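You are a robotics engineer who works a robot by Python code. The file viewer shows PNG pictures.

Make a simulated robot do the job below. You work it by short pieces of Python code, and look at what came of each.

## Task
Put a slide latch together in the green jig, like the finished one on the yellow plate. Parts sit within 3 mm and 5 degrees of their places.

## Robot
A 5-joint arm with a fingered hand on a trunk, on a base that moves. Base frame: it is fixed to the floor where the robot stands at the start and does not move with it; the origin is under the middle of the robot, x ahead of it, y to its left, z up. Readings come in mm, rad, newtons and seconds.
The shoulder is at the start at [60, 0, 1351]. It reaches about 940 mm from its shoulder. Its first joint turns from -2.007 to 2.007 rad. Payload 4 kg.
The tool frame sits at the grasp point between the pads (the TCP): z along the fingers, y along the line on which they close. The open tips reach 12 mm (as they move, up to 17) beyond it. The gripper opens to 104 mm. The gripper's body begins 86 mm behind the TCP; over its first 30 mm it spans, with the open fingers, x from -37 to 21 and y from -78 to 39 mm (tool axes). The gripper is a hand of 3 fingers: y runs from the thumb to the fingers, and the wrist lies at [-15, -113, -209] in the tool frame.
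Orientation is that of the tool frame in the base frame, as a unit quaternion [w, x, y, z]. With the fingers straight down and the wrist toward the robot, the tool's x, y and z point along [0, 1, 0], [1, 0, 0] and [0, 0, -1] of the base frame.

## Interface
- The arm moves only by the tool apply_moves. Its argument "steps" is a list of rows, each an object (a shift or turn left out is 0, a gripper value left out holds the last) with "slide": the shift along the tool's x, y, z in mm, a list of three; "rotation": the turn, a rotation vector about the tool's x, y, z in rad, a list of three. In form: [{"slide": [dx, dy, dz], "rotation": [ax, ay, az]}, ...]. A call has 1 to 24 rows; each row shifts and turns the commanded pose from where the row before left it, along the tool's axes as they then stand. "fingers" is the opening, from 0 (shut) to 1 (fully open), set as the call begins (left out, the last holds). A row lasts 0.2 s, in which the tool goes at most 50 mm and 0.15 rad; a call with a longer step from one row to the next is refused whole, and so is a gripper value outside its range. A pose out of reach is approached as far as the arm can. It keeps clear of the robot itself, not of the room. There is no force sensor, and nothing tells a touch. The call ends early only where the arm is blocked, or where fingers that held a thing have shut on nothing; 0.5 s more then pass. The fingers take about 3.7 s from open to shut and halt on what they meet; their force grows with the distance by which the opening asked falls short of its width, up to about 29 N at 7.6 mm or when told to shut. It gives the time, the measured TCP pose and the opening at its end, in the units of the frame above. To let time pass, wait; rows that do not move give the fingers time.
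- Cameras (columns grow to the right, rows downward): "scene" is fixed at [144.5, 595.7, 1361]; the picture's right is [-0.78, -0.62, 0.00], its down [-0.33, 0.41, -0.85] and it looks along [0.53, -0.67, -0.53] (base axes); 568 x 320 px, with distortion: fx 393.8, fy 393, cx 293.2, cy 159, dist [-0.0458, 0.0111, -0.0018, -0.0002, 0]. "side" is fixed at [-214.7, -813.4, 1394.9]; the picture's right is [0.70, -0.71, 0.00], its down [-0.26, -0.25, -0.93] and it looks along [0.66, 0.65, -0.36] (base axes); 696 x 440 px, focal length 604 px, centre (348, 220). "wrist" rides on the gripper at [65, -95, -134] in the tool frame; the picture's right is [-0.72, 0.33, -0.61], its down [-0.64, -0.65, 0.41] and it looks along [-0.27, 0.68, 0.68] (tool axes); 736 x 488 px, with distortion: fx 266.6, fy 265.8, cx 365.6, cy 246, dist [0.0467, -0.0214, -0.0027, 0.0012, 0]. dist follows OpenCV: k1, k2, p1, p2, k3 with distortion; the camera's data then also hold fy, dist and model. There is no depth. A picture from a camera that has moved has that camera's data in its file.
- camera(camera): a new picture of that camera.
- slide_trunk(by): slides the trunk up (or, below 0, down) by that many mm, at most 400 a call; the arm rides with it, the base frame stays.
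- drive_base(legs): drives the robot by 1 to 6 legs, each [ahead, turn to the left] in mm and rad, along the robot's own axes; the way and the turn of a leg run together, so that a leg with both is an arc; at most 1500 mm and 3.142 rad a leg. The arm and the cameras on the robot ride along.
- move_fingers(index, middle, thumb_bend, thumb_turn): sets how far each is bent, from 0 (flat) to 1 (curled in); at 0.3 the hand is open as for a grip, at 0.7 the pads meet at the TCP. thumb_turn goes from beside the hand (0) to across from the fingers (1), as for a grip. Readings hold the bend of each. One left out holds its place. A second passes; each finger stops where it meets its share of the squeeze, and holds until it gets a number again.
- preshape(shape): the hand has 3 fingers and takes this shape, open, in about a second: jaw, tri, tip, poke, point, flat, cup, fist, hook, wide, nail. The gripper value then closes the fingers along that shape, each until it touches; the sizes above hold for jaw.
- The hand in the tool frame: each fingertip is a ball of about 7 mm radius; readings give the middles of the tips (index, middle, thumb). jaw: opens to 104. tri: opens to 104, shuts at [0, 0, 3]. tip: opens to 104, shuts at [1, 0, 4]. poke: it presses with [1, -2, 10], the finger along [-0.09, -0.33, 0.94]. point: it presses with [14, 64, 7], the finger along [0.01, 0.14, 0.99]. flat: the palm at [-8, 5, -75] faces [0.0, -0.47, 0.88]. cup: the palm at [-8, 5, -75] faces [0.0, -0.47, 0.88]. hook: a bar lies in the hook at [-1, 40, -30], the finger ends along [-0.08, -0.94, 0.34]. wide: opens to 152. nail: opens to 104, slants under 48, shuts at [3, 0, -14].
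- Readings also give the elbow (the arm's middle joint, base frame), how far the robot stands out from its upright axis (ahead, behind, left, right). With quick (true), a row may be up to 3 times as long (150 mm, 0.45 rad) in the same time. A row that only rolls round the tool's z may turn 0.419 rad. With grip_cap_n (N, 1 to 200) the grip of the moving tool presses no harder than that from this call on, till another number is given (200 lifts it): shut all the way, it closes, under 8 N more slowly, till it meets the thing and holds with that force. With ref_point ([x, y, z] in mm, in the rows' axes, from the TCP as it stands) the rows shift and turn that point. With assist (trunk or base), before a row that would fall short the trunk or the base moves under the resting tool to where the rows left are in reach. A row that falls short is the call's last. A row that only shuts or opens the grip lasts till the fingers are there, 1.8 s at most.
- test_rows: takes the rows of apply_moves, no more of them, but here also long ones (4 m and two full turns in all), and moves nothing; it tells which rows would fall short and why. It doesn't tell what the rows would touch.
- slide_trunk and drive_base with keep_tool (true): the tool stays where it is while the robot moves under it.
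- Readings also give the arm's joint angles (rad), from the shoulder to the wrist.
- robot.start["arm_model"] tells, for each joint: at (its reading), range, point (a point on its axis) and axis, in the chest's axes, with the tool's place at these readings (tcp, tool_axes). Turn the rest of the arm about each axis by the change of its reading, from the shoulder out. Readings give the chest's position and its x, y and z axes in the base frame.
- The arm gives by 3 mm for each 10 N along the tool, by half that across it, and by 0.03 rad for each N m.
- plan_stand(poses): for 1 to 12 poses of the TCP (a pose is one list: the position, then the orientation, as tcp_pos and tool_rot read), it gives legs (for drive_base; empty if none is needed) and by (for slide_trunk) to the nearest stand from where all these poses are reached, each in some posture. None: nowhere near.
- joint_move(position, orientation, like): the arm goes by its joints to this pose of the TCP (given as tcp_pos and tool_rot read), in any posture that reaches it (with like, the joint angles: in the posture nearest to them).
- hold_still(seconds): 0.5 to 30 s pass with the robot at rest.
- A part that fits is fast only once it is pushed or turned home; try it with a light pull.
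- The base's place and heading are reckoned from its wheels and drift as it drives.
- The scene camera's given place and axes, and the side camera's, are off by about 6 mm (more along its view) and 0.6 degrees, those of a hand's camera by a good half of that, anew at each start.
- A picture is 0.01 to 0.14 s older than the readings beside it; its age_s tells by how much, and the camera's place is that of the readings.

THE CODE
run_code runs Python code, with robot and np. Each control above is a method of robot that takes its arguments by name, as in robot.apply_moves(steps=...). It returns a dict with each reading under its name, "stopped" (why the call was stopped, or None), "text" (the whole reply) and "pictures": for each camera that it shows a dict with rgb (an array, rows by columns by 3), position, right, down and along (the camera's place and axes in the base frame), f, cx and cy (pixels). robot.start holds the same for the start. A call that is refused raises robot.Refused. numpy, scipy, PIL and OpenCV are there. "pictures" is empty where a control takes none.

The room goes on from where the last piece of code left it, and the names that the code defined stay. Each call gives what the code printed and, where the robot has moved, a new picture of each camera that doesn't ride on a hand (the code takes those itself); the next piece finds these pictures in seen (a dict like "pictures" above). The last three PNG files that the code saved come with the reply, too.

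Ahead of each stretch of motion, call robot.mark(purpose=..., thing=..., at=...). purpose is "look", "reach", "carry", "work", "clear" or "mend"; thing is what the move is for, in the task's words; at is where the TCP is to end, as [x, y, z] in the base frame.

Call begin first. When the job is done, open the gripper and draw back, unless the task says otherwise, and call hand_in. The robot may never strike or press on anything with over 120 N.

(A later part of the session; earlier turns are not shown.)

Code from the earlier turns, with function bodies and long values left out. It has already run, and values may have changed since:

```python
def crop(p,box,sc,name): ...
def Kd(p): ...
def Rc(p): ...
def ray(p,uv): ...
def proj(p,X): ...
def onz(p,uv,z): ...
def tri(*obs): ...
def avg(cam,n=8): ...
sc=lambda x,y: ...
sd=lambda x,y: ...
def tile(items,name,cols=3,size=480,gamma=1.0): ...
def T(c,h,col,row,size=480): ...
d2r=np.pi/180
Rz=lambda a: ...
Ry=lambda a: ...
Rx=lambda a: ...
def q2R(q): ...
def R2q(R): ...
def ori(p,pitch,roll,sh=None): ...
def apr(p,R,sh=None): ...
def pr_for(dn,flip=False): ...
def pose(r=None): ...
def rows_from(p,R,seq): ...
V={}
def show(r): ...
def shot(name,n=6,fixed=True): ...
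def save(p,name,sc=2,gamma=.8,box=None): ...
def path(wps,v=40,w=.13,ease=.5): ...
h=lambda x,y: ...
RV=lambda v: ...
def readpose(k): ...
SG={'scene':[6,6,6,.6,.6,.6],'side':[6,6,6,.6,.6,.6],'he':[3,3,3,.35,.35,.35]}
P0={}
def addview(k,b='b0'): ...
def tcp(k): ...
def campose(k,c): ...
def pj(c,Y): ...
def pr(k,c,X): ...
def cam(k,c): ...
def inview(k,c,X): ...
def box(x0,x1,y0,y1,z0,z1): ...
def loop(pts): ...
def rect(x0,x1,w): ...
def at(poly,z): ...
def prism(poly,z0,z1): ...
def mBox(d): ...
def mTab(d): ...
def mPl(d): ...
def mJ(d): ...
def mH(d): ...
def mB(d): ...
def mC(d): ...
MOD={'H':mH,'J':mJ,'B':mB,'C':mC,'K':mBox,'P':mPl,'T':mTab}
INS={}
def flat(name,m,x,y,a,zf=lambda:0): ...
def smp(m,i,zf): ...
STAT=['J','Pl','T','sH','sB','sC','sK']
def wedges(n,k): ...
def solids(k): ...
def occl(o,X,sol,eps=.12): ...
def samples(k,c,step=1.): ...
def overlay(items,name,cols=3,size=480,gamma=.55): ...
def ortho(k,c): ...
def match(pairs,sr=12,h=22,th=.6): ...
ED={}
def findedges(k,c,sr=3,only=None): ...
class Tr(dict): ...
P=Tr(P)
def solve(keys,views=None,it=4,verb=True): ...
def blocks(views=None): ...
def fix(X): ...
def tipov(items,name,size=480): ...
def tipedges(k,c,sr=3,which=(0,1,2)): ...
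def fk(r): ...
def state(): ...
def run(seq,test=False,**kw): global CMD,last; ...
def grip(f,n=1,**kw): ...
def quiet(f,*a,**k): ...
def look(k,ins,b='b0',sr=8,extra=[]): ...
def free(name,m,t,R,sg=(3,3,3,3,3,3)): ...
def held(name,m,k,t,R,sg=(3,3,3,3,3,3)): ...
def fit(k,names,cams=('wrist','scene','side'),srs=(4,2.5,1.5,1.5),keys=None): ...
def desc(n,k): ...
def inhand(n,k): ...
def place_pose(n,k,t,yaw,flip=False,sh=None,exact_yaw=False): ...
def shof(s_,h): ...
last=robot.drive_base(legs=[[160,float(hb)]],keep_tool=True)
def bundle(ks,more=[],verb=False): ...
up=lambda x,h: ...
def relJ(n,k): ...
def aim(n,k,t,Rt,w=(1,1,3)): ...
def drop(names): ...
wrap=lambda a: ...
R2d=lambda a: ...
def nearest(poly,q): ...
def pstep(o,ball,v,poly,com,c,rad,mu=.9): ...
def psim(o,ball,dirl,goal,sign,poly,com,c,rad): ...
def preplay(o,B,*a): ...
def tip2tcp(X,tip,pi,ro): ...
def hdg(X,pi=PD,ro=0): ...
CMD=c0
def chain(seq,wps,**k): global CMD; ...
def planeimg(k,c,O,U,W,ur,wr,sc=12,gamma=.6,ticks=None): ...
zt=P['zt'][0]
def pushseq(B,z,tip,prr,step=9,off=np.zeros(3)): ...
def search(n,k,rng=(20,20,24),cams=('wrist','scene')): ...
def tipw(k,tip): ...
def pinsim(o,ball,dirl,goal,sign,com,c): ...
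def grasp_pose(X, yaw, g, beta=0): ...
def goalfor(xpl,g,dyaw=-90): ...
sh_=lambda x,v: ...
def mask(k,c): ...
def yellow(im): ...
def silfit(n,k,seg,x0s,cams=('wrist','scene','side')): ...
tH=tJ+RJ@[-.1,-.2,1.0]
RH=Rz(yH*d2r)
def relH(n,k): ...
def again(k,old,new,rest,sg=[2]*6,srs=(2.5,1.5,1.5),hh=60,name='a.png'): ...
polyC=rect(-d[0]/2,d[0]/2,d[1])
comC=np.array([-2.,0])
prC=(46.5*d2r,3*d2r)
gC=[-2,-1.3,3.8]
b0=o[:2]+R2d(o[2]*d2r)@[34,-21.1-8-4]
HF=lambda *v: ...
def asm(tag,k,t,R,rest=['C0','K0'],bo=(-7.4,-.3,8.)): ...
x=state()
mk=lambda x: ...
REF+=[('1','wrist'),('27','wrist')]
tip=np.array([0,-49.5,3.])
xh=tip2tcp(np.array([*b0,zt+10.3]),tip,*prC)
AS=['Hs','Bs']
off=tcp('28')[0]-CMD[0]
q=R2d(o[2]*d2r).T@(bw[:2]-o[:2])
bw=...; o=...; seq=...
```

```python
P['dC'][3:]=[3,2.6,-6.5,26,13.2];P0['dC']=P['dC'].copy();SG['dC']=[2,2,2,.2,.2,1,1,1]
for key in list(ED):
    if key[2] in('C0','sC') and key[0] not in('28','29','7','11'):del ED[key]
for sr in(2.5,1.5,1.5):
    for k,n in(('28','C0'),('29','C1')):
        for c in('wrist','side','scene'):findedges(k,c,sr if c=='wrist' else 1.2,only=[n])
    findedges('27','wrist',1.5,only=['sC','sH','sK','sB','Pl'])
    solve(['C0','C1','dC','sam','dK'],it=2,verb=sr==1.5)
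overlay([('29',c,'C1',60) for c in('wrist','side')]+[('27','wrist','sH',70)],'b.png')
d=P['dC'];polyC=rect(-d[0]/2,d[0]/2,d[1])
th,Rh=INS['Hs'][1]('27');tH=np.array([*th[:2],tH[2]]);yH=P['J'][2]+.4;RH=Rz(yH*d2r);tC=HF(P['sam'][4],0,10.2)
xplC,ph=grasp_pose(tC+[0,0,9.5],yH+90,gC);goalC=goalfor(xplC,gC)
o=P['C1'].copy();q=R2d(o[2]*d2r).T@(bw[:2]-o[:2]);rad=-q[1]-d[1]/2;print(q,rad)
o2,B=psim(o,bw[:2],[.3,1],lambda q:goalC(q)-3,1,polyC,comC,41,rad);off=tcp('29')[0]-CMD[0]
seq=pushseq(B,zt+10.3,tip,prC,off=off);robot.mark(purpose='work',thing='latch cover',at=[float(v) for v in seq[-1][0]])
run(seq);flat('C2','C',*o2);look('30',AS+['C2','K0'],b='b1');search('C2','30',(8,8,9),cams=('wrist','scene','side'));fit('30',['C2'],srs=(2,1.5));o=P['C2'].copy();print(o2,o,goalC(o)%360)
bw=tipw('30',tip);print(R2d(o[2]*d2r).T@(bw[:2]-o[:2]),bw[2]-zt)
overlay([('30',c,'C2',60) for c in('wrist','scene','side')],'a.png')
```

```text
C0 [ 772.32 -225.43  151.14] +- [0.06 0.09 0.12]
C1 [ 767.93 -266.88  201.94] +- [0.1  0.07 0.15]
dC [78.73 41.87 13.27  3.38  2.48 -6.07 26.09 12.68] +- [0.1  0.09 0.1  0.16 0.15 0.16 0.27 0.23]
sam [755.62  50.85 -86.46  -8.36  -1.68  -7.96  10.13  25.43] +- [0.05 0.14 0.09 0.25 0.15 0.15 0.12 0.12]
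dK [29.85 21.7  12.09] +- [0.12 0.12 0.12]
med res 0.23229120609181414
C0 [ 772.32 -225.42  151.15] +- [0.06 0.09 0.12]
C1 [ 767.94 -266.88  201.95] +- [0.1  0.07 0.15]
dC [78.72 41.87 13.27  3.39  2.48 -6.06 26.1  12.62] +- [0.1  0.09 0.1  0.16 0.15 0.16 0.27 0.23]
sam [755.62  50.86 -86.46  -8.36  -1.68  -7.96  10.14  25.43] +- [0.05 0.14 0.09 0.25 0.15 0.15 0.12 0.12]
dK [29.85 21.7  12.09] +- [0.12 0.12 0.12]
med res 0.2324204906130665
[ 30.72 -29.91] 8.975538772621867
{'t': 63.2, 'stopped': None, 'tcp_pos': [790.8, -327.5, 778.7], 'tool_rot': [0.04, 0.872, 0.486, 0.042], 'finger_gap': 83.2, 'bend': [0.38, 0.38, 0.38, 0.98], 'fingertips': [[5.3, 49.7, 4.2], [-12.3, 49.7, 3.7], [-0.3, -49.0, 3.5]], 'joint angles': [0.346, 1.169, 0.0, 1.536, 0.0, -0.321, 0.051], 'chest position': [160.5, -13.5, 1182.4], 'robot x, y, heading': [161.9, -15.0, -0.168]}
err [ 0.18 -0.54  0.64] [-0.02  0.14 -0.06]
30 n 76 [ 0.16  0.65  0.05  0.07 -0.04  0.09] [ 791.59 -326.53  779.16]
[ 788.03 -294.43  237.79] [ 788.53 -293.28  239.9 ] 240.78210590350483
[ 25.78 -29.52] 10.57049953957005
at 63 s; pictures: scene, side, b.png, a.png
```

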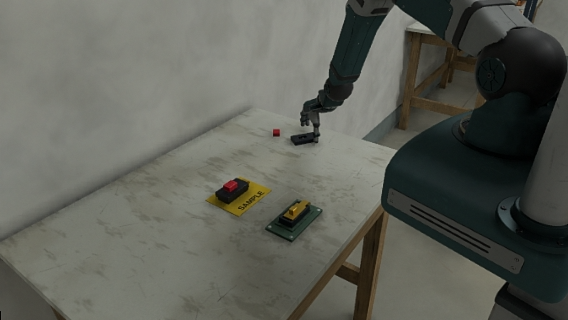

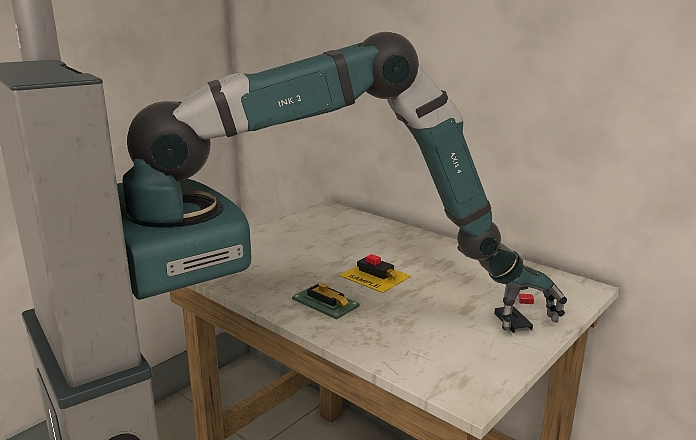

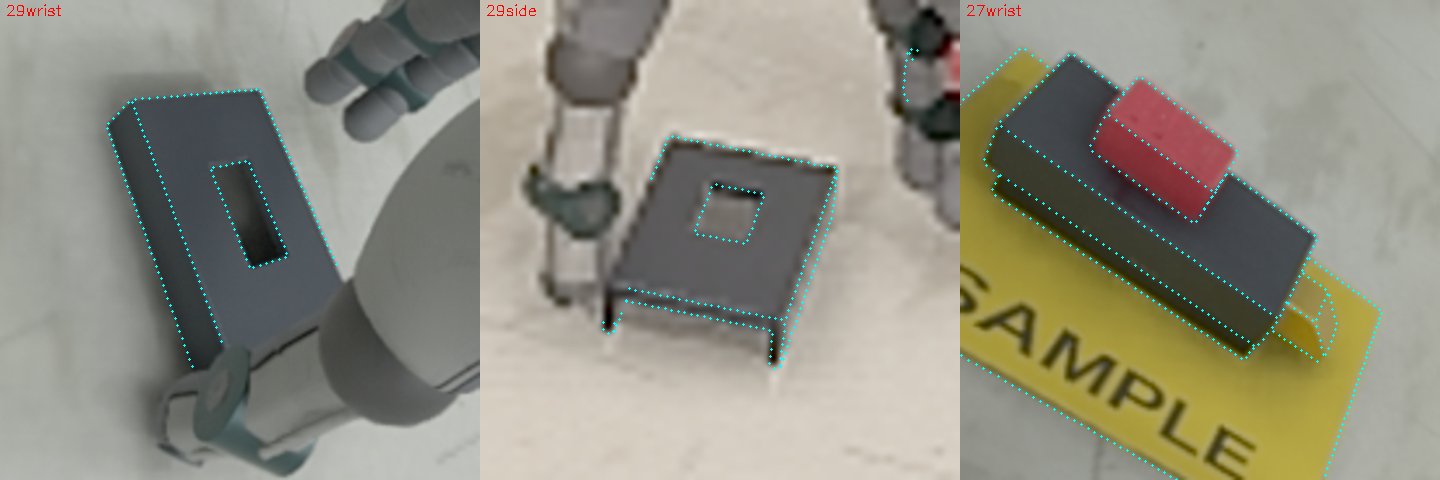

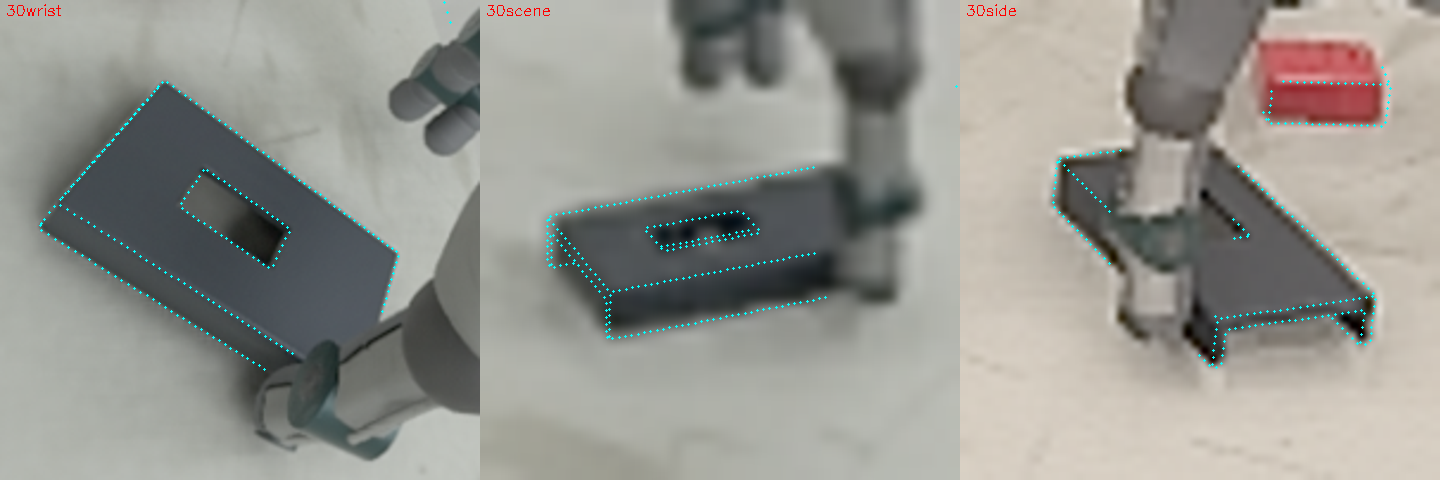

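```python
Rb=Rz(o[2]*d2r);xg,ph=grasp_pose([*o[:2],zt+9],o[2]+1.2+90,gC);print(xg,ph);off=tcp('30')[0]-CMD[0];xg=sh_(xg,-off*.6)
x=state();robot.mark(purpose='reach',thing='latch cover',at=[float(v) for v in xg[:3]])
run(path([sh_(x,Rb@[-1,-7,.5]),up(xg,.6)],v=10,w=.05))
look('31',AS+['C2','K0'],b='b1');fit('31',['C2'],srs=(2,1.5));t,R=INS['C2'][1]('31');ft=np.array([R.T@(tipw('31',np.array(f))-t) for f in last['fingertips']]);print(P['C2'],ft)
g=R.T@(tipw('31',np.array(gC))-t);print(g)
x=sh_(state(),R@[0,-g[1],8.8-g[2]]);run([mk(x)]*2+[mk(x)]*6,fingers=0,grip_cap_n=18)
look('32',AS+['C2','K0'],b='b1');held('C3','C','32',*INS['C2'][1]('32'),sg=(2,2,1,2,2,3));V['32']['ins']=STAT+AS+['C3','K0'];fit('32',['C3']);t,R=desc('C3','32');print([R.T@(tipw('32',np.array(f))-t) for f in last['fingertips']])
print(place_pose('C3','32',tC,yH,exact_yaw=True))
overlay([('32',c,'C3',60) for c in('wrist','scene','side')],'a.png')
```

```text
[ 790.58 -292.25  773.      0.92    0.05] -1.7144218596291836
{'t': 64.5, 'stopped': None, 'tcp_pos': [790.7, -291.1, 772.0], 'tool_rot': [-0.006, 0.862, 0.506, 0.015], 'finger_gap': 83.2, 'bend': [0.38, 0.38, 0.38, 0.98], 'fingertips': [[5.3, 49.7, 4.2], [-12.3, 49.7, 3.7], [-0.3, -49.0, 3.5]], 'joint angles': [0.297, 1.159, 0.0, 1.527, 0.0, -0.195, 0.052], 'chest position': [160.5, -13.4, 1182.4], 'robot x, y, heading': [161.9, -15.0, -0.168]}
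err [ 0.7   1.42 -0.94] [-0.03 -0.3  -0.23]
31 n 94 [-0.33 -0.32  0.88  0.04 -0.04  0.05] [ 790.53 -291.06  773.23]
[ 788.12 -293.57  239.87] [[ -9.79  50.43   9.29]
 [  7.82  50.78   9.22]
 [ -2.23 -48.14   9.35]]
[-1.48 -0.42  9.22]
{'t': 68.1, 'stopped': None, 'tcp_pos': [790.8, -291.0, 772.2], 'tool_rot': [-0.006, 0.862, 0.506, 0.016], 'finger_gap': 35.5, 'bend': [0.58, 0.58, 0.55, 1.0], 'fingertips': [[6.1, 22.8, 4.0], [-10.7, 22.5, 4.3], [0.5, -28.2, 3.2]], 'joint angles': [0.297, 1.159, 0.0, 1.527, 0.0, -0.197, 0.054], 'chest position': [160.4, -13.4, 1182.4], 'robot x, y, heading': [161.9, -15.0, -0.168]}
err [ 0.44  1.72 -0.32] [ 0.03 -0.4  -0.23]
32 n 98 [-0.38 -0.4   0.9   0.02  0.01  0.07] [ 790.6  -291.05  773.43]
C3 pos [ 787.11 -293.01  760.62] h 0.49 ypr [-120.04   -0.47    0.23]
[array([-10.02,  24.78,   9.1 ]), array([ 6.76, 24.78,  8.1 ]), array([ -3.46, -26.11,   9.62])]
(array([575.81,  36.2 , 791.49,   0.92,   0.04]), np.float64(-1.3307949675992388e-08), array([-85.96,  -0.96,   0.06]))
at 68 s; pictures: scene, side, a.png
```

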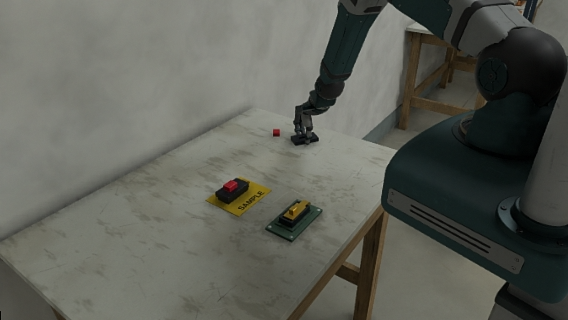

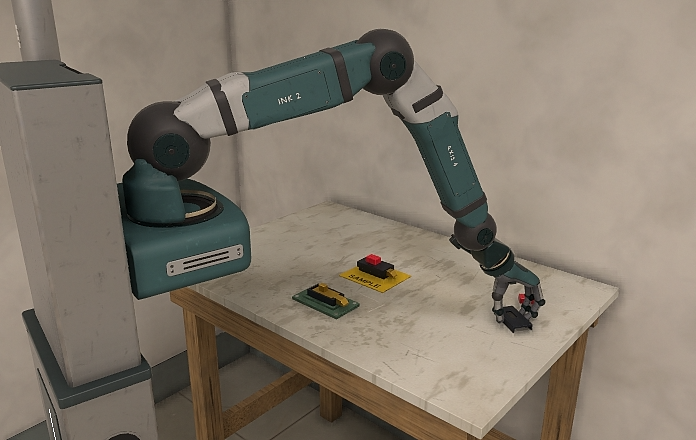

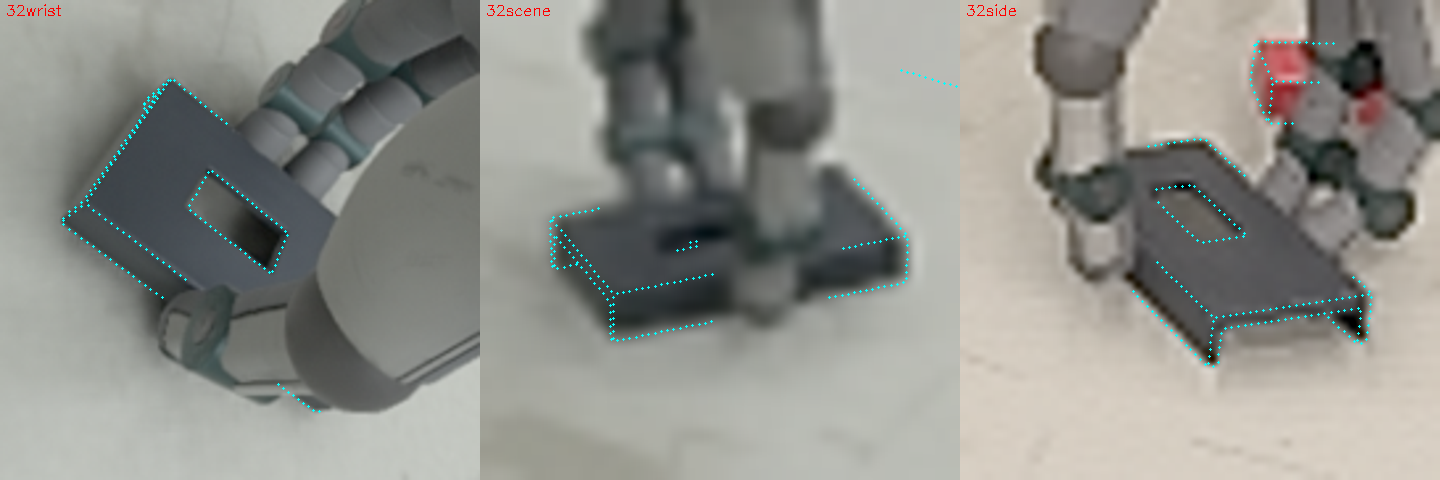

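```python
xp,_,_=place_pose('C3','32',tC,yH,exact_yaw=True);x=state();xp=sh_(xp,[1.2,0,-1.5])
robot.mark(purpose='carry',thing='latch cover',at=[float(v) for v in xp[:3]])
run(path([up(x,14),[730,-200,822,*x[3:]],[590,10,828,*xp[3:]],up(xp,18)],v=36,ease=.3))
again('33','C3','C4',AS+['K0']);fit('33',['Hs','Bs','J','C4'],keys=['v33','Hs','Bs','C4'],srs=(1.5,));relH('Hs','33');relH('Bs','33');relH('C4','33')
```

```text
{'t': 71.3, 'stopped': None, 'tcp_pos': [575.4, 31.7, 808.5], 'tool_rot': [-0.007, 0.677, 0.736, 0.008], 'finger_gap': 34.6, 'bend': [0.58, 0.57, 0.55, 1.0], 'fingertips': [[6.1, 22.8, 4.0], [-10.7, 22.5, 4.3], [0.5, -28.2, 3.2]], 'joint angles': [-0.279, 0.871, 0.0, 2.482, 0.0, -0.857, 0.033], 'chest position': [160.5, -13.3, 1182.4], 'robot x, y, heading': [161.9, -15.0, -0.168]}
err [-1.61 -4.5   0.51] [-0.2  -0.05 -0.28]
33 n 474 [ 0.01  0.36 -0.15 -0.09  0.04  0.03] [575.26  32.34 808.64]
slip [ 0.6  -0.41 -0.18  0.22  3.1  -1.01] arm err [-1.77 -3.91  0.67]
C4 in housing frame [ 1.66 -1.29 27.58] ypr [ 0.84  1.82 -0.23]
Hs in housing frame [-0.58  0.12  0.24] ypr [1.21 3.25 2.7 ]
Bs in housing frame [-9.28 -0.7   9.43] ypr [1.21 3.25 2.7 ]
C4 in housing frame [ 1.66 -1.28 27.56] ypr [ 0.89  1.88 -0.25]
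at 71 s; pictures: scene, side, a.png
```

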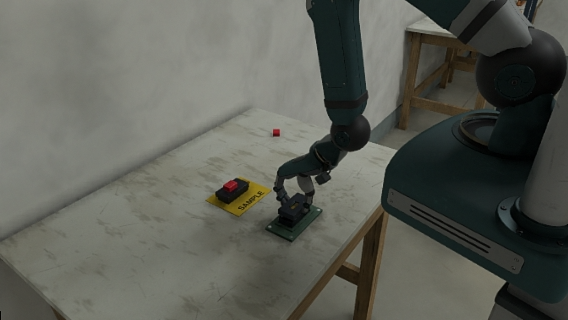

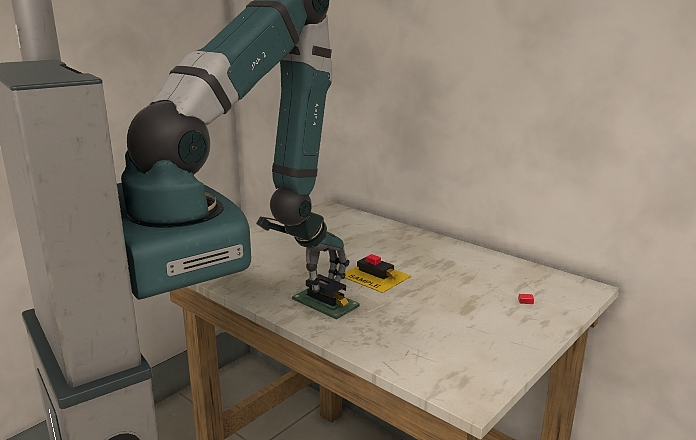

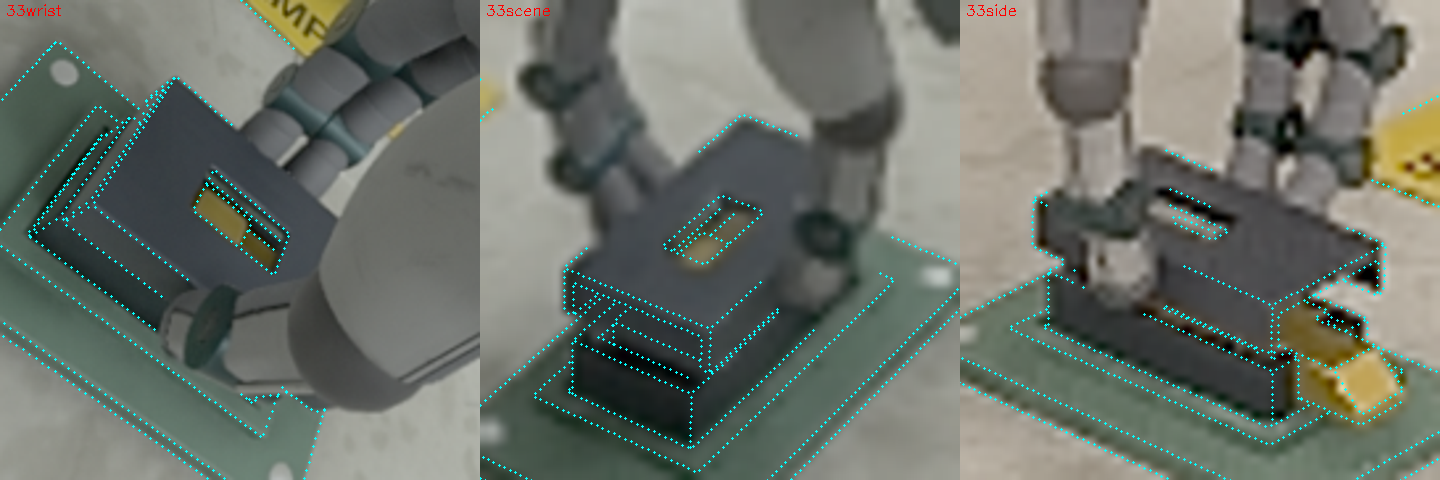

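```python
def mC(d):
    L,W,H,t,ts,sx,sl,sw=d;a=L/2
    pf=[(-W/2,0),(-W/2,H),(W/2,H),(W/2,0),(W/2-ts,0),(W/2-ts,H-t),(-W/2+ts,H-t),(-W/2+ts,0)]
    A=[(a,y,z) for y,z in pf];B=[(-a,y,z) for y,z in pf]
    return loop(A)+loop(B[:4])+[(A[i],B[i]) for i in(0,1,2,3,4,7)]+loop(at(rect(sx-sl/2,sx+sl/2,sw),H)),[box(-a,a,g*sw/2,g*W/2,H-t,H) for g in(1,-1)]+[box(-a,sx-sl/2,-W/2,W/2,H-t,H),box(sx+sl/2,a,-W/2,W/2,H-t,H),box(-a,-a+ts,-W/2,W/2,0,H)]+[box(-a,a,g*(W/2-ts),g*W/2,0,H) for g in(1,-1)]
MOD['C']=mC;drop([n for n in INS if INS[n][0]=='C'])
for c in('wrist','scene','side'):ED.pop(('33',c,'Hs'),None);ED.pop(('33',c,'Bs'),None)
SG['Hs']=[3,3,1,.2,.2,3];solve(['Hs','Bs'],['27'],verb=False);fit('27',['Hs','Bs','J'],keys=['v27','Hs','Bs'],srs=(1.5,1.2));relH('Hs','27');relH('Bs','27')
fit('32',['C3'],srs=(1.5,1.2));desc('C3','32');held('C4','C','33',*INS['C3'][1]('33'),sg=[2]*6);fit('33',['C4','J'],keys=['v33','C4'],srs=(1.5,1.2));print(P['C4']);relH('C3','33');relH('C4','33')
a,b=V['32']['wrist'],V['33']['wrist'];g=np.median(a['rgb'][280:290,335:345]/b['rgb'][280:290,335:345])
tile([(a,(345,290),62),(b,(345,290),62),({'rgb':np.stack([a['rgb'][...,1],g*b['rgb'][...,1],g*b['rgb'][...,1]],-1)},(345,290),62)],'b.png',gamma=.5)
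overlay([('33',c,'C4',60) for c in('wrist','scene','side')],'a.png')
```

```text
Hs in housing frame [ 0.01 -0.09 -0.09] ypr [0.05 0.43 0.19]
Bs in housing frame [-7.31 -0.41  8.52] ypr [0.05 0.43 0.19]
C3 pos [ 787.21 -292.78  760.68] h 0.54 ypr [-120.23   -0.77    0.3 ]
[ 0.54 -0.12  0.09 -0.26  2.05 -0.38]
C3 in housing frame [ 1.97 -0.9  27.45] ypr [-0.37 -1.58  0.07]
C4 in housing frame [ 1.43 -1.03 27.37] ypr [0.01 0.47 0.31]
code50:11: RuntimeWarning: divide by zero encountered in divide
  a,b=V['32']['wrist'],V['33']['wrist'];g=np.median(a['rgb'][280:290,335:345]/b['rgb'][280:290,335:345])
at 71 s; pictures: b.png, a.png
```

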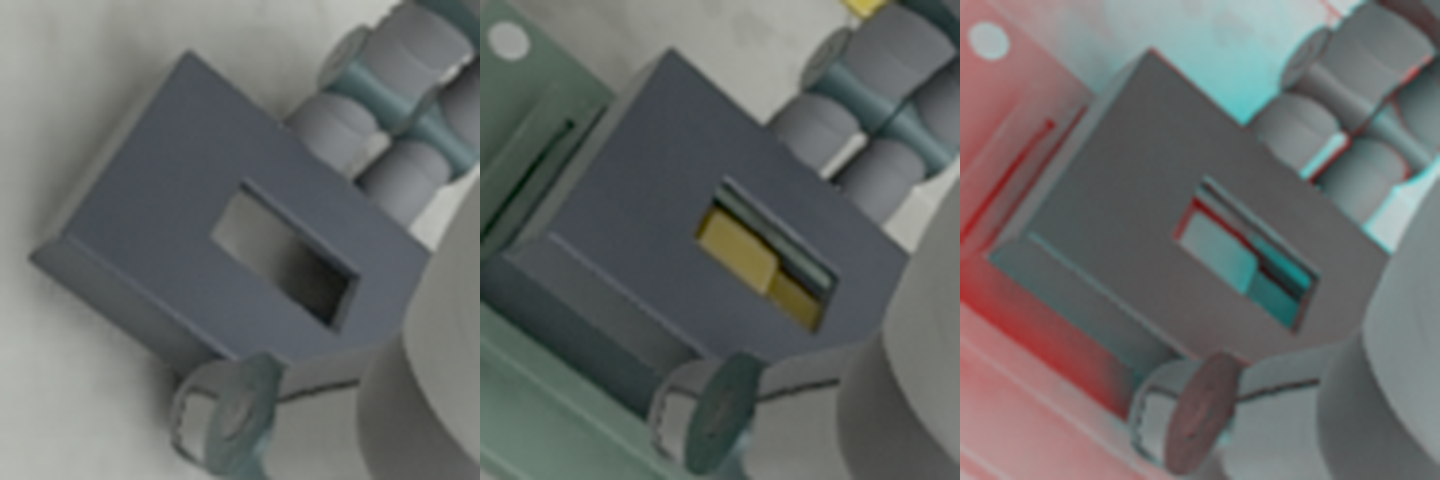

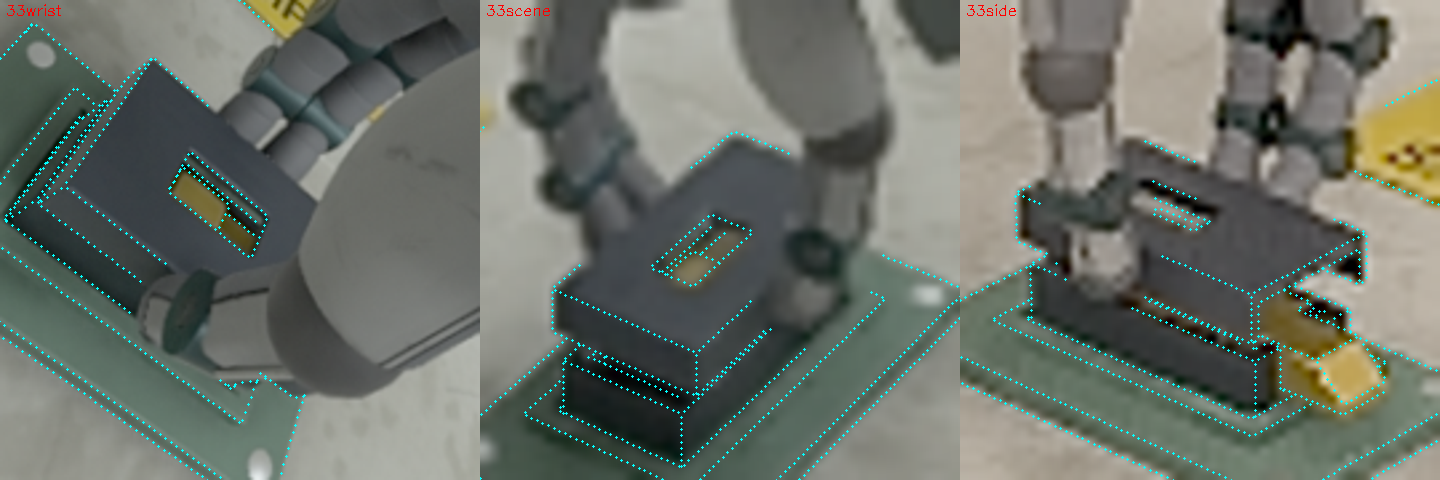

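```python
P['C4']*=.6
x=aim('C4','33',HF(-3,-.2,24.8),RH,w=(1,.5,4));run(path([x],v=3))
def track(k,n,rest,name='a.png'):
    look(k,rest+[n],b='b1');fit(k,['J'],keys=['v'+k],srs=(1.5,1.2),cams=('wrist',));relH(n,k);print('arm err',RH.T@(tcp(k)[0]-CMD[0]))
    m=n+'_'+k;held(m,INS[n][0],k,*INS[n][1](k),sg=[.7,.7,.7,1,1,1]);V[k]['ins']=STAT+rest+[m];fit(k,[m],srs=(1.5,1.2));relH(m,k)
    overlay([(k,c,m,60) for c in('wrist','scene','side')],name)
track('34','C4',AS+['K0'])
```

```text
aim d [ 0.49  4.62 -2.59] [0.19 0.63] left [-0.    0.02  0.  ]
{'t': 72.2, 'stopped': None, 'tcp_pos': [576.3, 39.5, 805.8], 'tool_rot': [-0.01, 0.674, 0.738, 0.009], 'finger_gap': 34.6, 'bend': [0.58, 0.57, 0.55, 1.0], 'fingertips': [[6.1, 22.8, 4.0], [-10.7, 22.5, 4.3], [1.1, -29.0, 3.4]], 'joint angles': [-0.297, 0.878, 0.0, 2.473, 0.0, -0.857, 0.047], 'chest position': [160.4, -13.2, 1182.4], 'robot x, y, heading': [161.9, -15.0, -0.168]}
err [-1.2  -1.32  0.4 ] [-0.23 -0.12 -0.02]
34 n 428 [-0.49 -0.21  0.38  0.02  0.01 -0.02] [575.57  39.31 806.56]
C4 in housing frame [-5.34 -0.15 25.3 ] ypr [0.23 0.13 0.14]
arm err [ 1.43 -2.04  1.19]
C4_34 in housing frame [-5.96 -0.44 25.44] ypr [-0.79  0.69  0.32]
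at 72 s; pictures: scene, side, a.png
```

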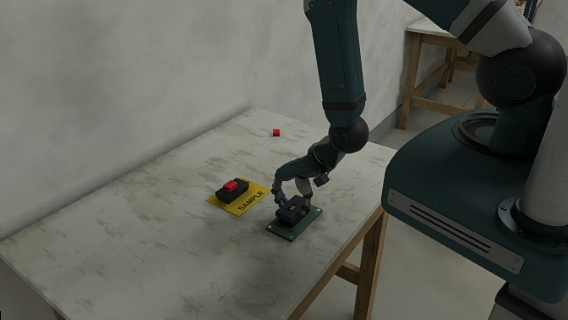

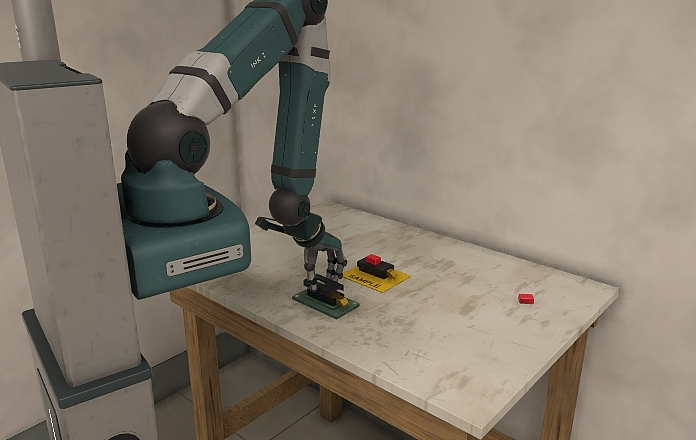

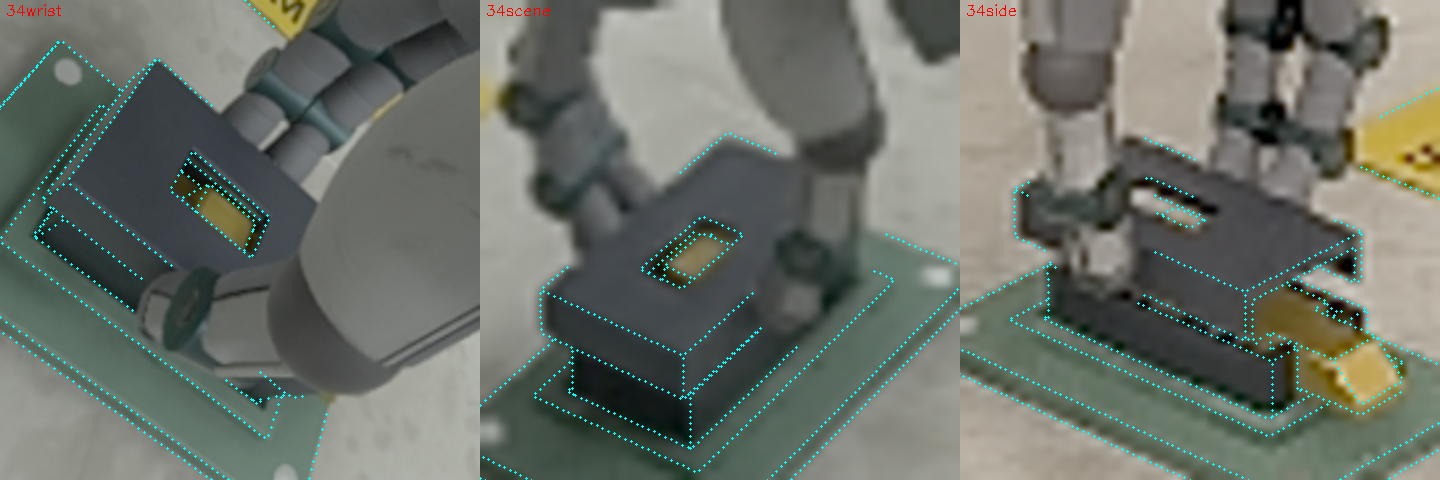

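```python
x=state();run([mk(sh_(x,RH@v)) for v in([1.8,0,-.5],[2.8,0,-2],[2.8,0,-4],[2.8,0,-6.3],[2.8,0,-8.5])])
track('35','C4',AS+['K0'])
```

```text
{'t': 73.6, 'stopped': None, 'tcp_pos': [577.4, 37.4, 799.1], 'tool_rot': [-0.011, 0.677, 0.736, 0.01], 'finger_gap': 34.6, 'bend': [0.58, 0.57, 0.55, 1.0], 'fingertips': [[6.1, 22.8, 4.0], [-10.7, 22.5, 4.3], [1.1, -29.0, 3.4]], 'joint angles': [-0.291, 0.909, 0.0, 2.457, 0.0, -0.873, 0.049], 'chest position': [160.5, -13.2, 1182.4], 'robot x, y, heading': [161.9, -15.0, -0.168]}
err [-0.3  -0.63  2.2 ] [-0.07 -0.1   0.01]
35 n 411 [-0.72 -0.45 -0.63 -0.05  0.02 -0.03] [576.27  37.02 798.17]
C4 in housing frame [-3.02  0.34 16.9 ] ypr [-0.23  0.18  0.13]
arm err [ 0.97 -1.52  1.29]
C4_35 in housing frame [-3.59  0.27 16.79] ypr [-0.77  0.72  0.41]
at 74 s; pictures: scene, side, a.png
```

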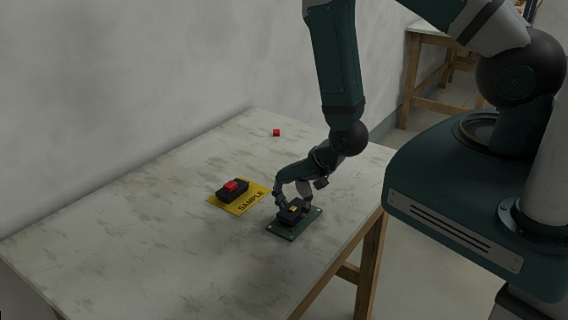

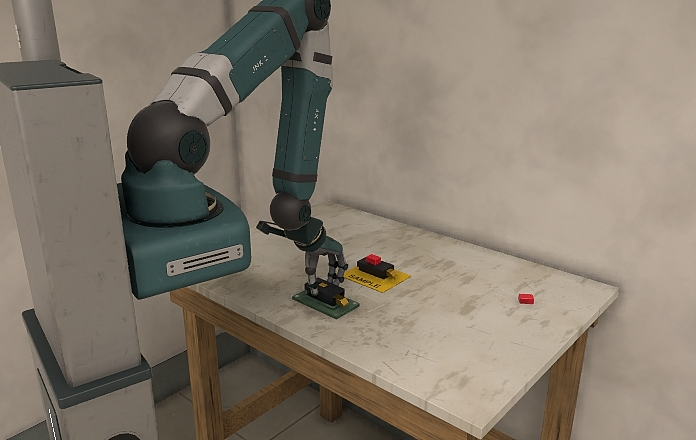

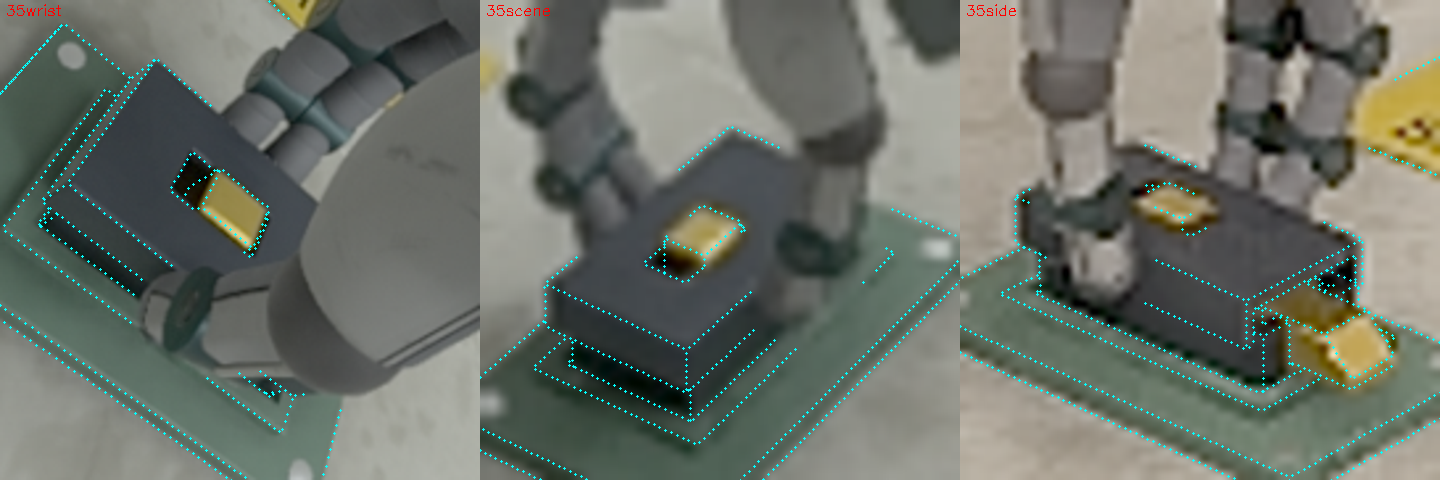

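```python
x=state();robot.mark(purpose='work',thing='latch cover',at=[576.3,35.6,791.5])
run([mk(sh_(x,RH@v)) for v in([1.4,-.3,-1],[1.5,-.4,-3],[1.5,-.4,-5],[1.5,-.4,-7],[1.5,-.4,-9],[1.5,-.4,-11])],grip_cap_n=26)
track('36','C4',AS+['K0'])
```

```text
{'t': 75.0, 'stopped': None, 'tcp_pos': [576.9, 35.2, 788.7], 'tool_rot': [-0.009, 0.677, 0.735, 0.011], 'finger_gap': 31.7, 'bend': [0.58, 0.58, 0.55, 1.0], 'fingertips': [[4.9, 22.9, 3.5], [-10.7, 22.5, 4.3], [0.8, -28.1, 3.4]], 'joint angles': [-0.288, 0.942, 0.0, 2.442, 0.0, -0.89, 0.045], 'chest position': [159.1, -13.4, 1182.7], 'robot x, y, heading': [161.9, -15.0, -0.168]}
err [-0.5 -1.3  2.8] [-0.14 -0.35  0.16]
36 n 381 [-0.59  0.42  1.23 -0.05  0.05 -0.02] [576.12  35.77 790.26]
C4 in housing frame [-1.79  0.1   8.99] ypr [-0.28  0.09  0.32]
arm err [ 0.69 -1.4   4.38]
C4_36 in housing frame [-1.83  0.03  9.3 ] ypr [-1.06  0.67  0.81]
at 75 s; pictures: scene, side, a.png
```

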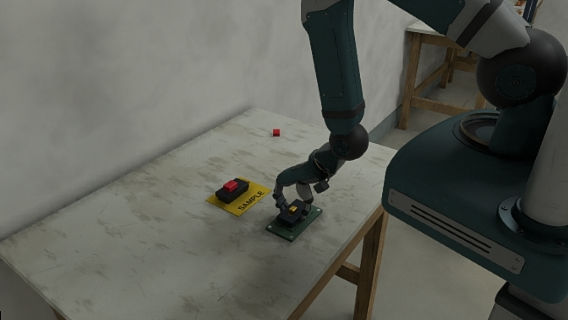

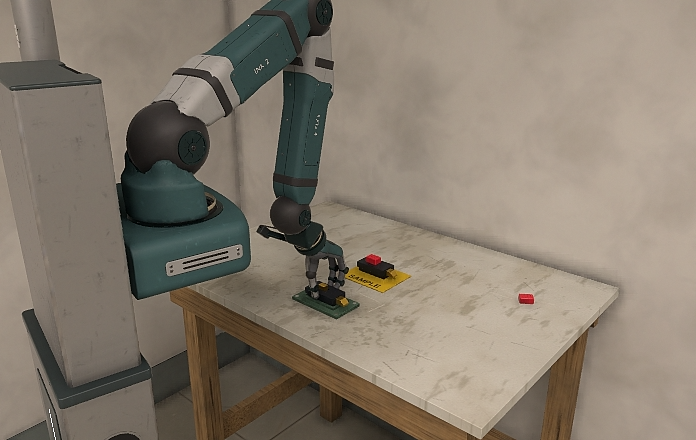

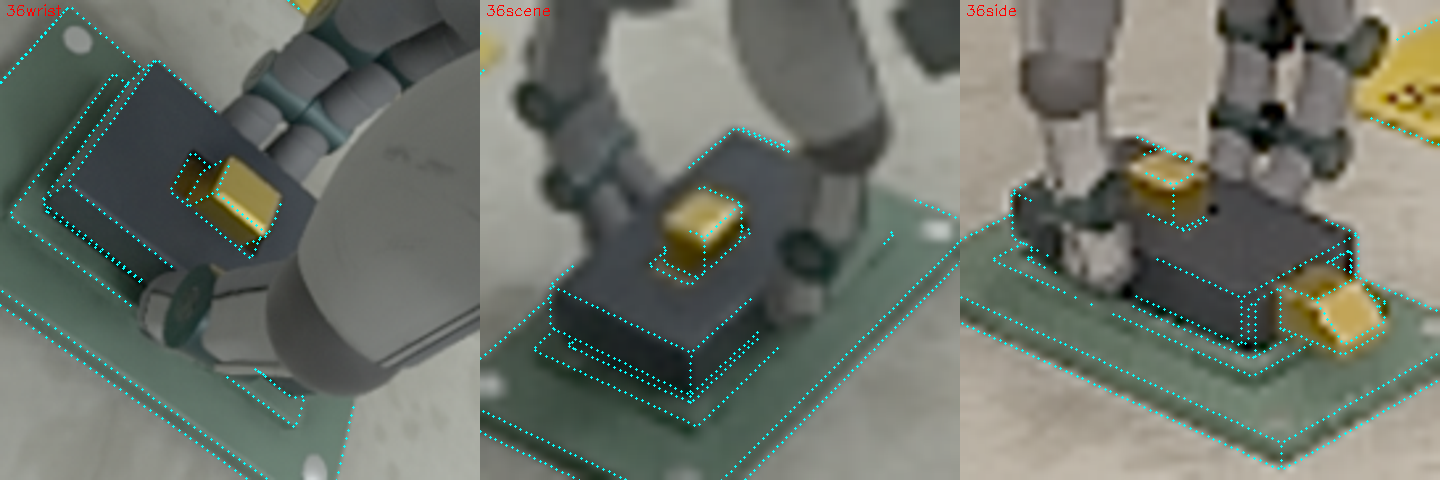

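```python
x=state();run([mk(up(x,v)) for v in(-2,-4,-5.5,-5.5)])
track('37','C4',AS+['K0'])
x=state();run([mk(up(x,v)) for v in(4,8,10.5,12,13)])
track('38','C4',AS+['K0'])
tile([(V[k]['wrist'],(352,292),55) for k in('36','37','38')]+[(V[k]['side'],tuple(pr(k,'side',tH+[0,-15,12]).astype(int)),22) for k in('36','37','38')],'b.png',gamma=.55)
```

```text
{'t': 75.8, 'stopped': None, 'tcp_pos': [577.6, 34.5, 789.2], 'tool_rot': [-0.009, 0.677, 0.735, 0.011], 'finger_gap': 32.9, 'bend': [0.59, 0.58, 0.55, 1.0], 'fingertips': [[5.3, 21.0, 4.0], [-10.6, 21.4, 4.0], [1.1, -29.1, 3.1]], 'joint angles': [-0.288, 0.946, 0.0, 2.436, 0.0, -0.888, 0.045], 'chest position': [158.5, -12.2, 1182.3], 'robot x, y, heading': [161.9, -15.0, -0.168]}
err [ 0.2 -2.   8.8] [-0.14 -0.35  0.16]
37 n 369 [-0.37  0.66  0.34 -0.04  0.03 -0.01] [576.83  35.81 789.17]
C4 in housing frame [-1.78  0.8   7.9 ] ypr [-0.3   0.1   0.32]
arm err [ 0.7  -0.7   8.79]
C4_37 in housing frame [-1.67  0.45  9.  ] ypr [-0.96  0.41  1.08]
{'t': 77.1, 'stopped': None, 'tcp_pos': [577.2, 35.7, 793.0], 'tool_rot': [-0.011, 0.677, 0.736, 0.009], 'finger_gap': 32.1, 'bend': [0.58, 0.58, 0.55, 1.0], 'fingertips': [[6.3, 23.1, 4.2], [-11.6, 22.6, 3.9], [1.1, -29.1, 3.1]], 'joint angles': [-0.288, 0.923, 0.0, 2.45, 0.0, -0.876, 0.045], 'chest position': [160.3, -12.9, 1181.6], 'robot x, y, heading': [162.0, -15.0, -0.168]}
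err [-0.2 -0.8 -0.4] [-0.16 -0.03  0.24]
38 n 417 [-0.56 -0.26  0.91 -0.05 -0.06 -0.1 ] [576.76  35.86 794.51]
C4 in housing frame [-1.82  0.72 13.25] ypr [-0.32  0.11  0.1 ]
arm err [ 0.66 -0.73  1.13]
C4_38 in housing frame [-2.02  0.37 13.17] ypr [-0.63  0.87  0.4 ]
at 77 s; pictures: scene, side, a.png, b.png
```

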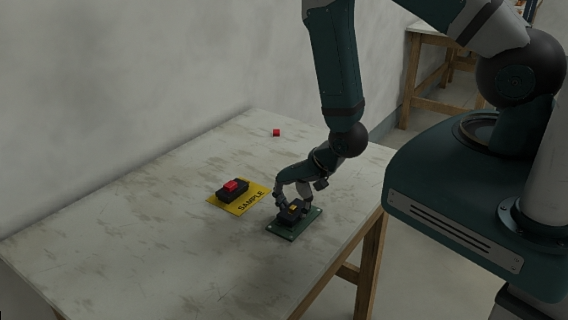

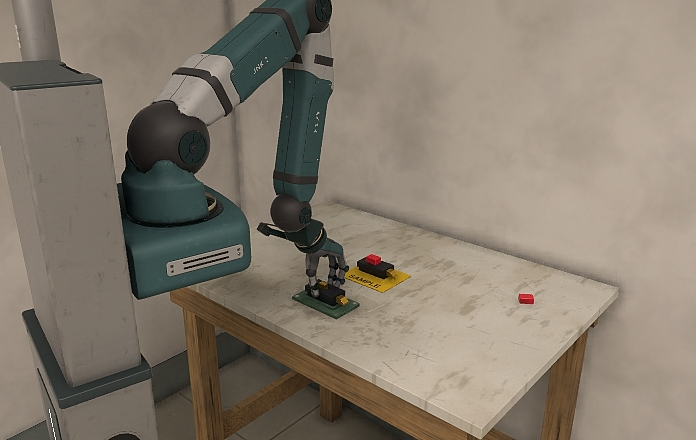

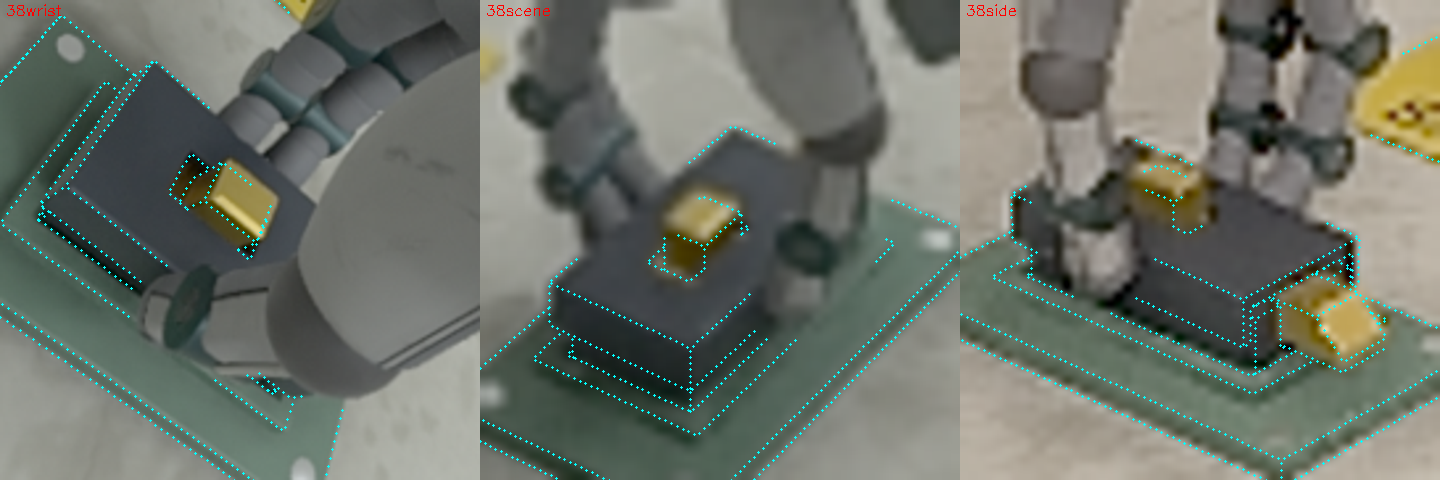

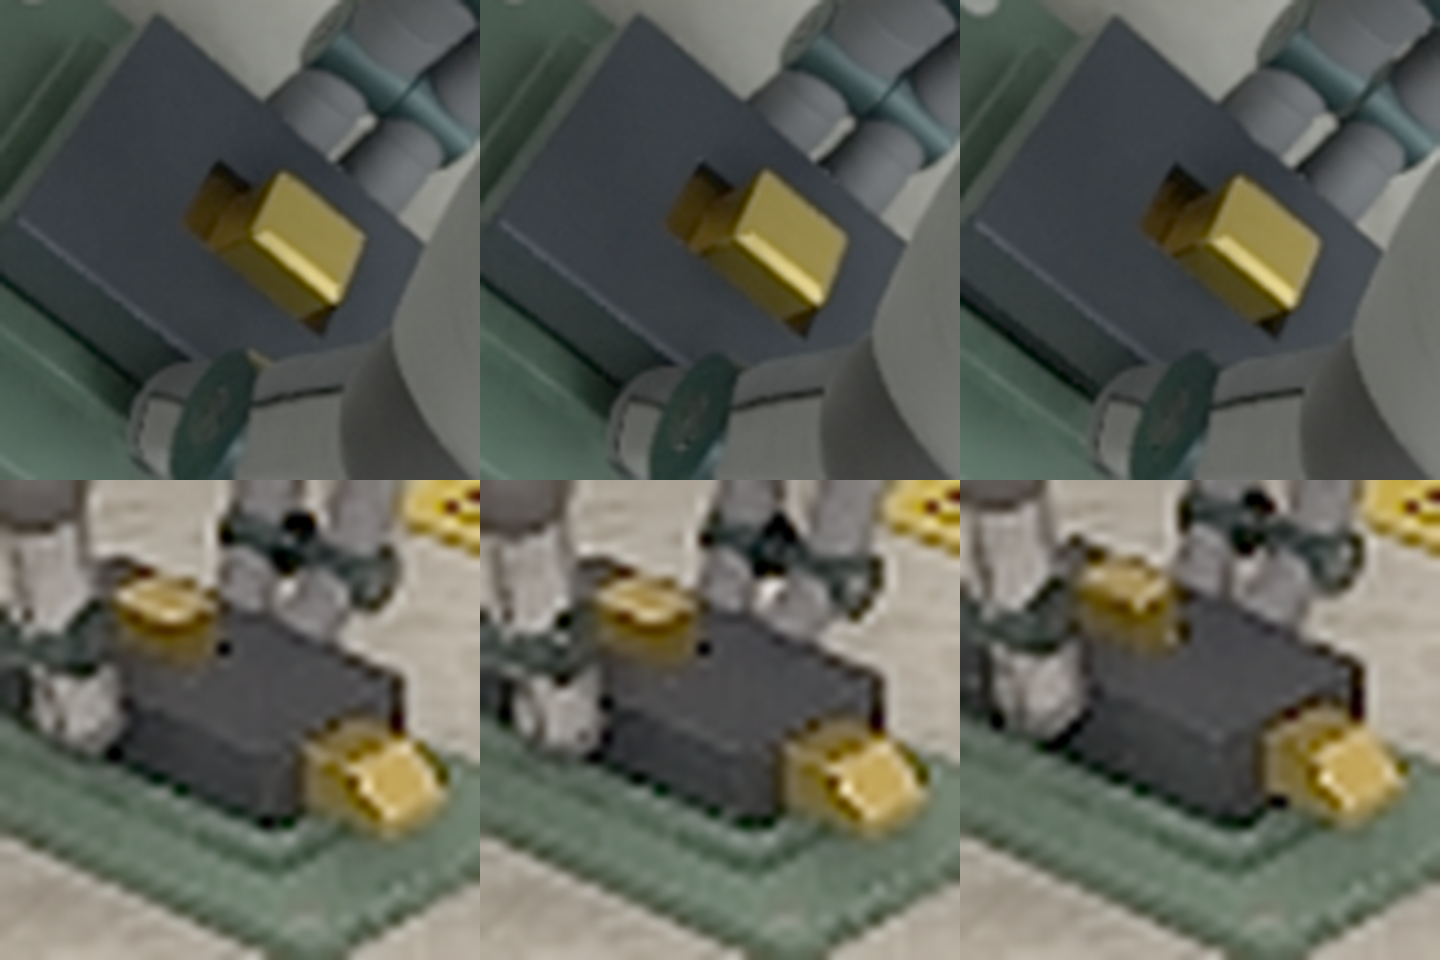

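```python
x=state();run([mk(sh_(x,RH@v)) for v in([0,-.3,-2],[0,-.4,-3.8])])
x=state();robot.mark(purpose='clear',thing='latch cover',at=[630,-45,835])
seq=chain([mk(up(x,h)) for h in(.2,.4,.6,2)],[up(x,26),[630,-45,835,50*d2r,3*d2r]],v=24,ease=.4)
run(seq,fingers=.58)
look('39',AS+['K0'],b='b1');free('C','C',HF(-1.7,0,10.1),RH,sg=[2,2,2,1,1,2]);free('B','B',HF(-7.3,-.3,8.4),RH,sg=[2,1,.6,.5,.5,1]);drop(['B']);AS=['Hs','B','C'];V['39']['ins']=STAT+AS+['K0']
fit('39',['C','B','J'],keys=['v39','C','B'],srs=(2,1.5,1.2));relH('C','39');relH('B','39')
overlay([('39',c,'C',60) for c in('wrist','scene','side')],'a.png')
d=P['dK'];polyK=rect(-d[0]/2,d[0]/2,d[1]);gK=[-2,-1.5,3.8];tK=HF(-7.3,-.3,25.5)
xplK,ph=grasp_pose(tK+[0,0,8.8],yH+90,gK);goalK=goalfor(xplK,gK,90)
o=P['K0']+[0,0,180];b0=o[:2]+R2d(o[2]*d2r)@[10.5,10.85+8.3+4]
for c in(12,18):
    o2,B=psim(o,b0,[.4,-1],goalK,-1,polyK,np.zeros(2),c,8.3);print(c,o2,len(B)*.2,R2d(o2[2]*d2r).T@(B[-1]-o2[:2]))
```

```text
{'t': 77.8, 'stopped': None, 'tcp_pos': [576.4, 36.7, 790.8], 'tool_rot': [-0.01, 0.677, 0.736, 0.01], 'finger_gap': 32.2, 'bend': [0.58, 0.58, 0.55, 1.0], 'fingertips': [[6.3, 23.1, 4.2], [-11.6, 22.6, 3.9], [1.1, -29.1, 3.1]], 'joint angles': [-0.29, 0.937, 0.0, 2.443, 0.0, -0.885, 0.047], 'chest position': [160.2, -12.9, 1181.7], 'robot x, y, heading': [161.9, -15.0, -0.168]}
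err [-0.6   0.22  1.2 ] [-0.15 -0.19  0.24]
{'t': 81.2, 'stopped': None, 'tcp_pos': [630.7, -45.7, 834.7], 'tool_rot': [0.011, 0.751, 0.659, 0.031], 'finger_gap': 61.1, 'bend': [0.47, 0.47, 0.46, 0.99], 'fingertips': [[6.0, 36.5, 3.4], [-10.2, 37.3, 4.0], [0.5, -38.9, 3.8]], 'joint angles': [-0.075, 0.798, 0.0, 2.403, 0.0, -0.763, 0.047], 'chest position': [160.2, -13.0, 1181.7], 'robot x, y, heading': [161.9, -15.0, -0.168]}
err [ 0.7 -0.7 -0.3] [-0.13 -0.31  0.14]
39 n 506 [-0.71  0.07 -0.13 -0.07  0.03 -0.06] [629.81 -45.5  834.46]
C in housing frame [-1.5   1.25  8.5 ] ypr [-0.78  1.25  2.2 ]
B in housing frame [-7.15  0.03  7.7 ] ypr [-0.19  0.51  0.59]
12 [ 907.84 -266.92   65.83] 39.800000000000004 [ 2.68 19.07]
18 [ 923.77 -258.35   66.99] 58.6 [ 2.84 19.07]
at 81 s; pictures: scene, side, a.png
```

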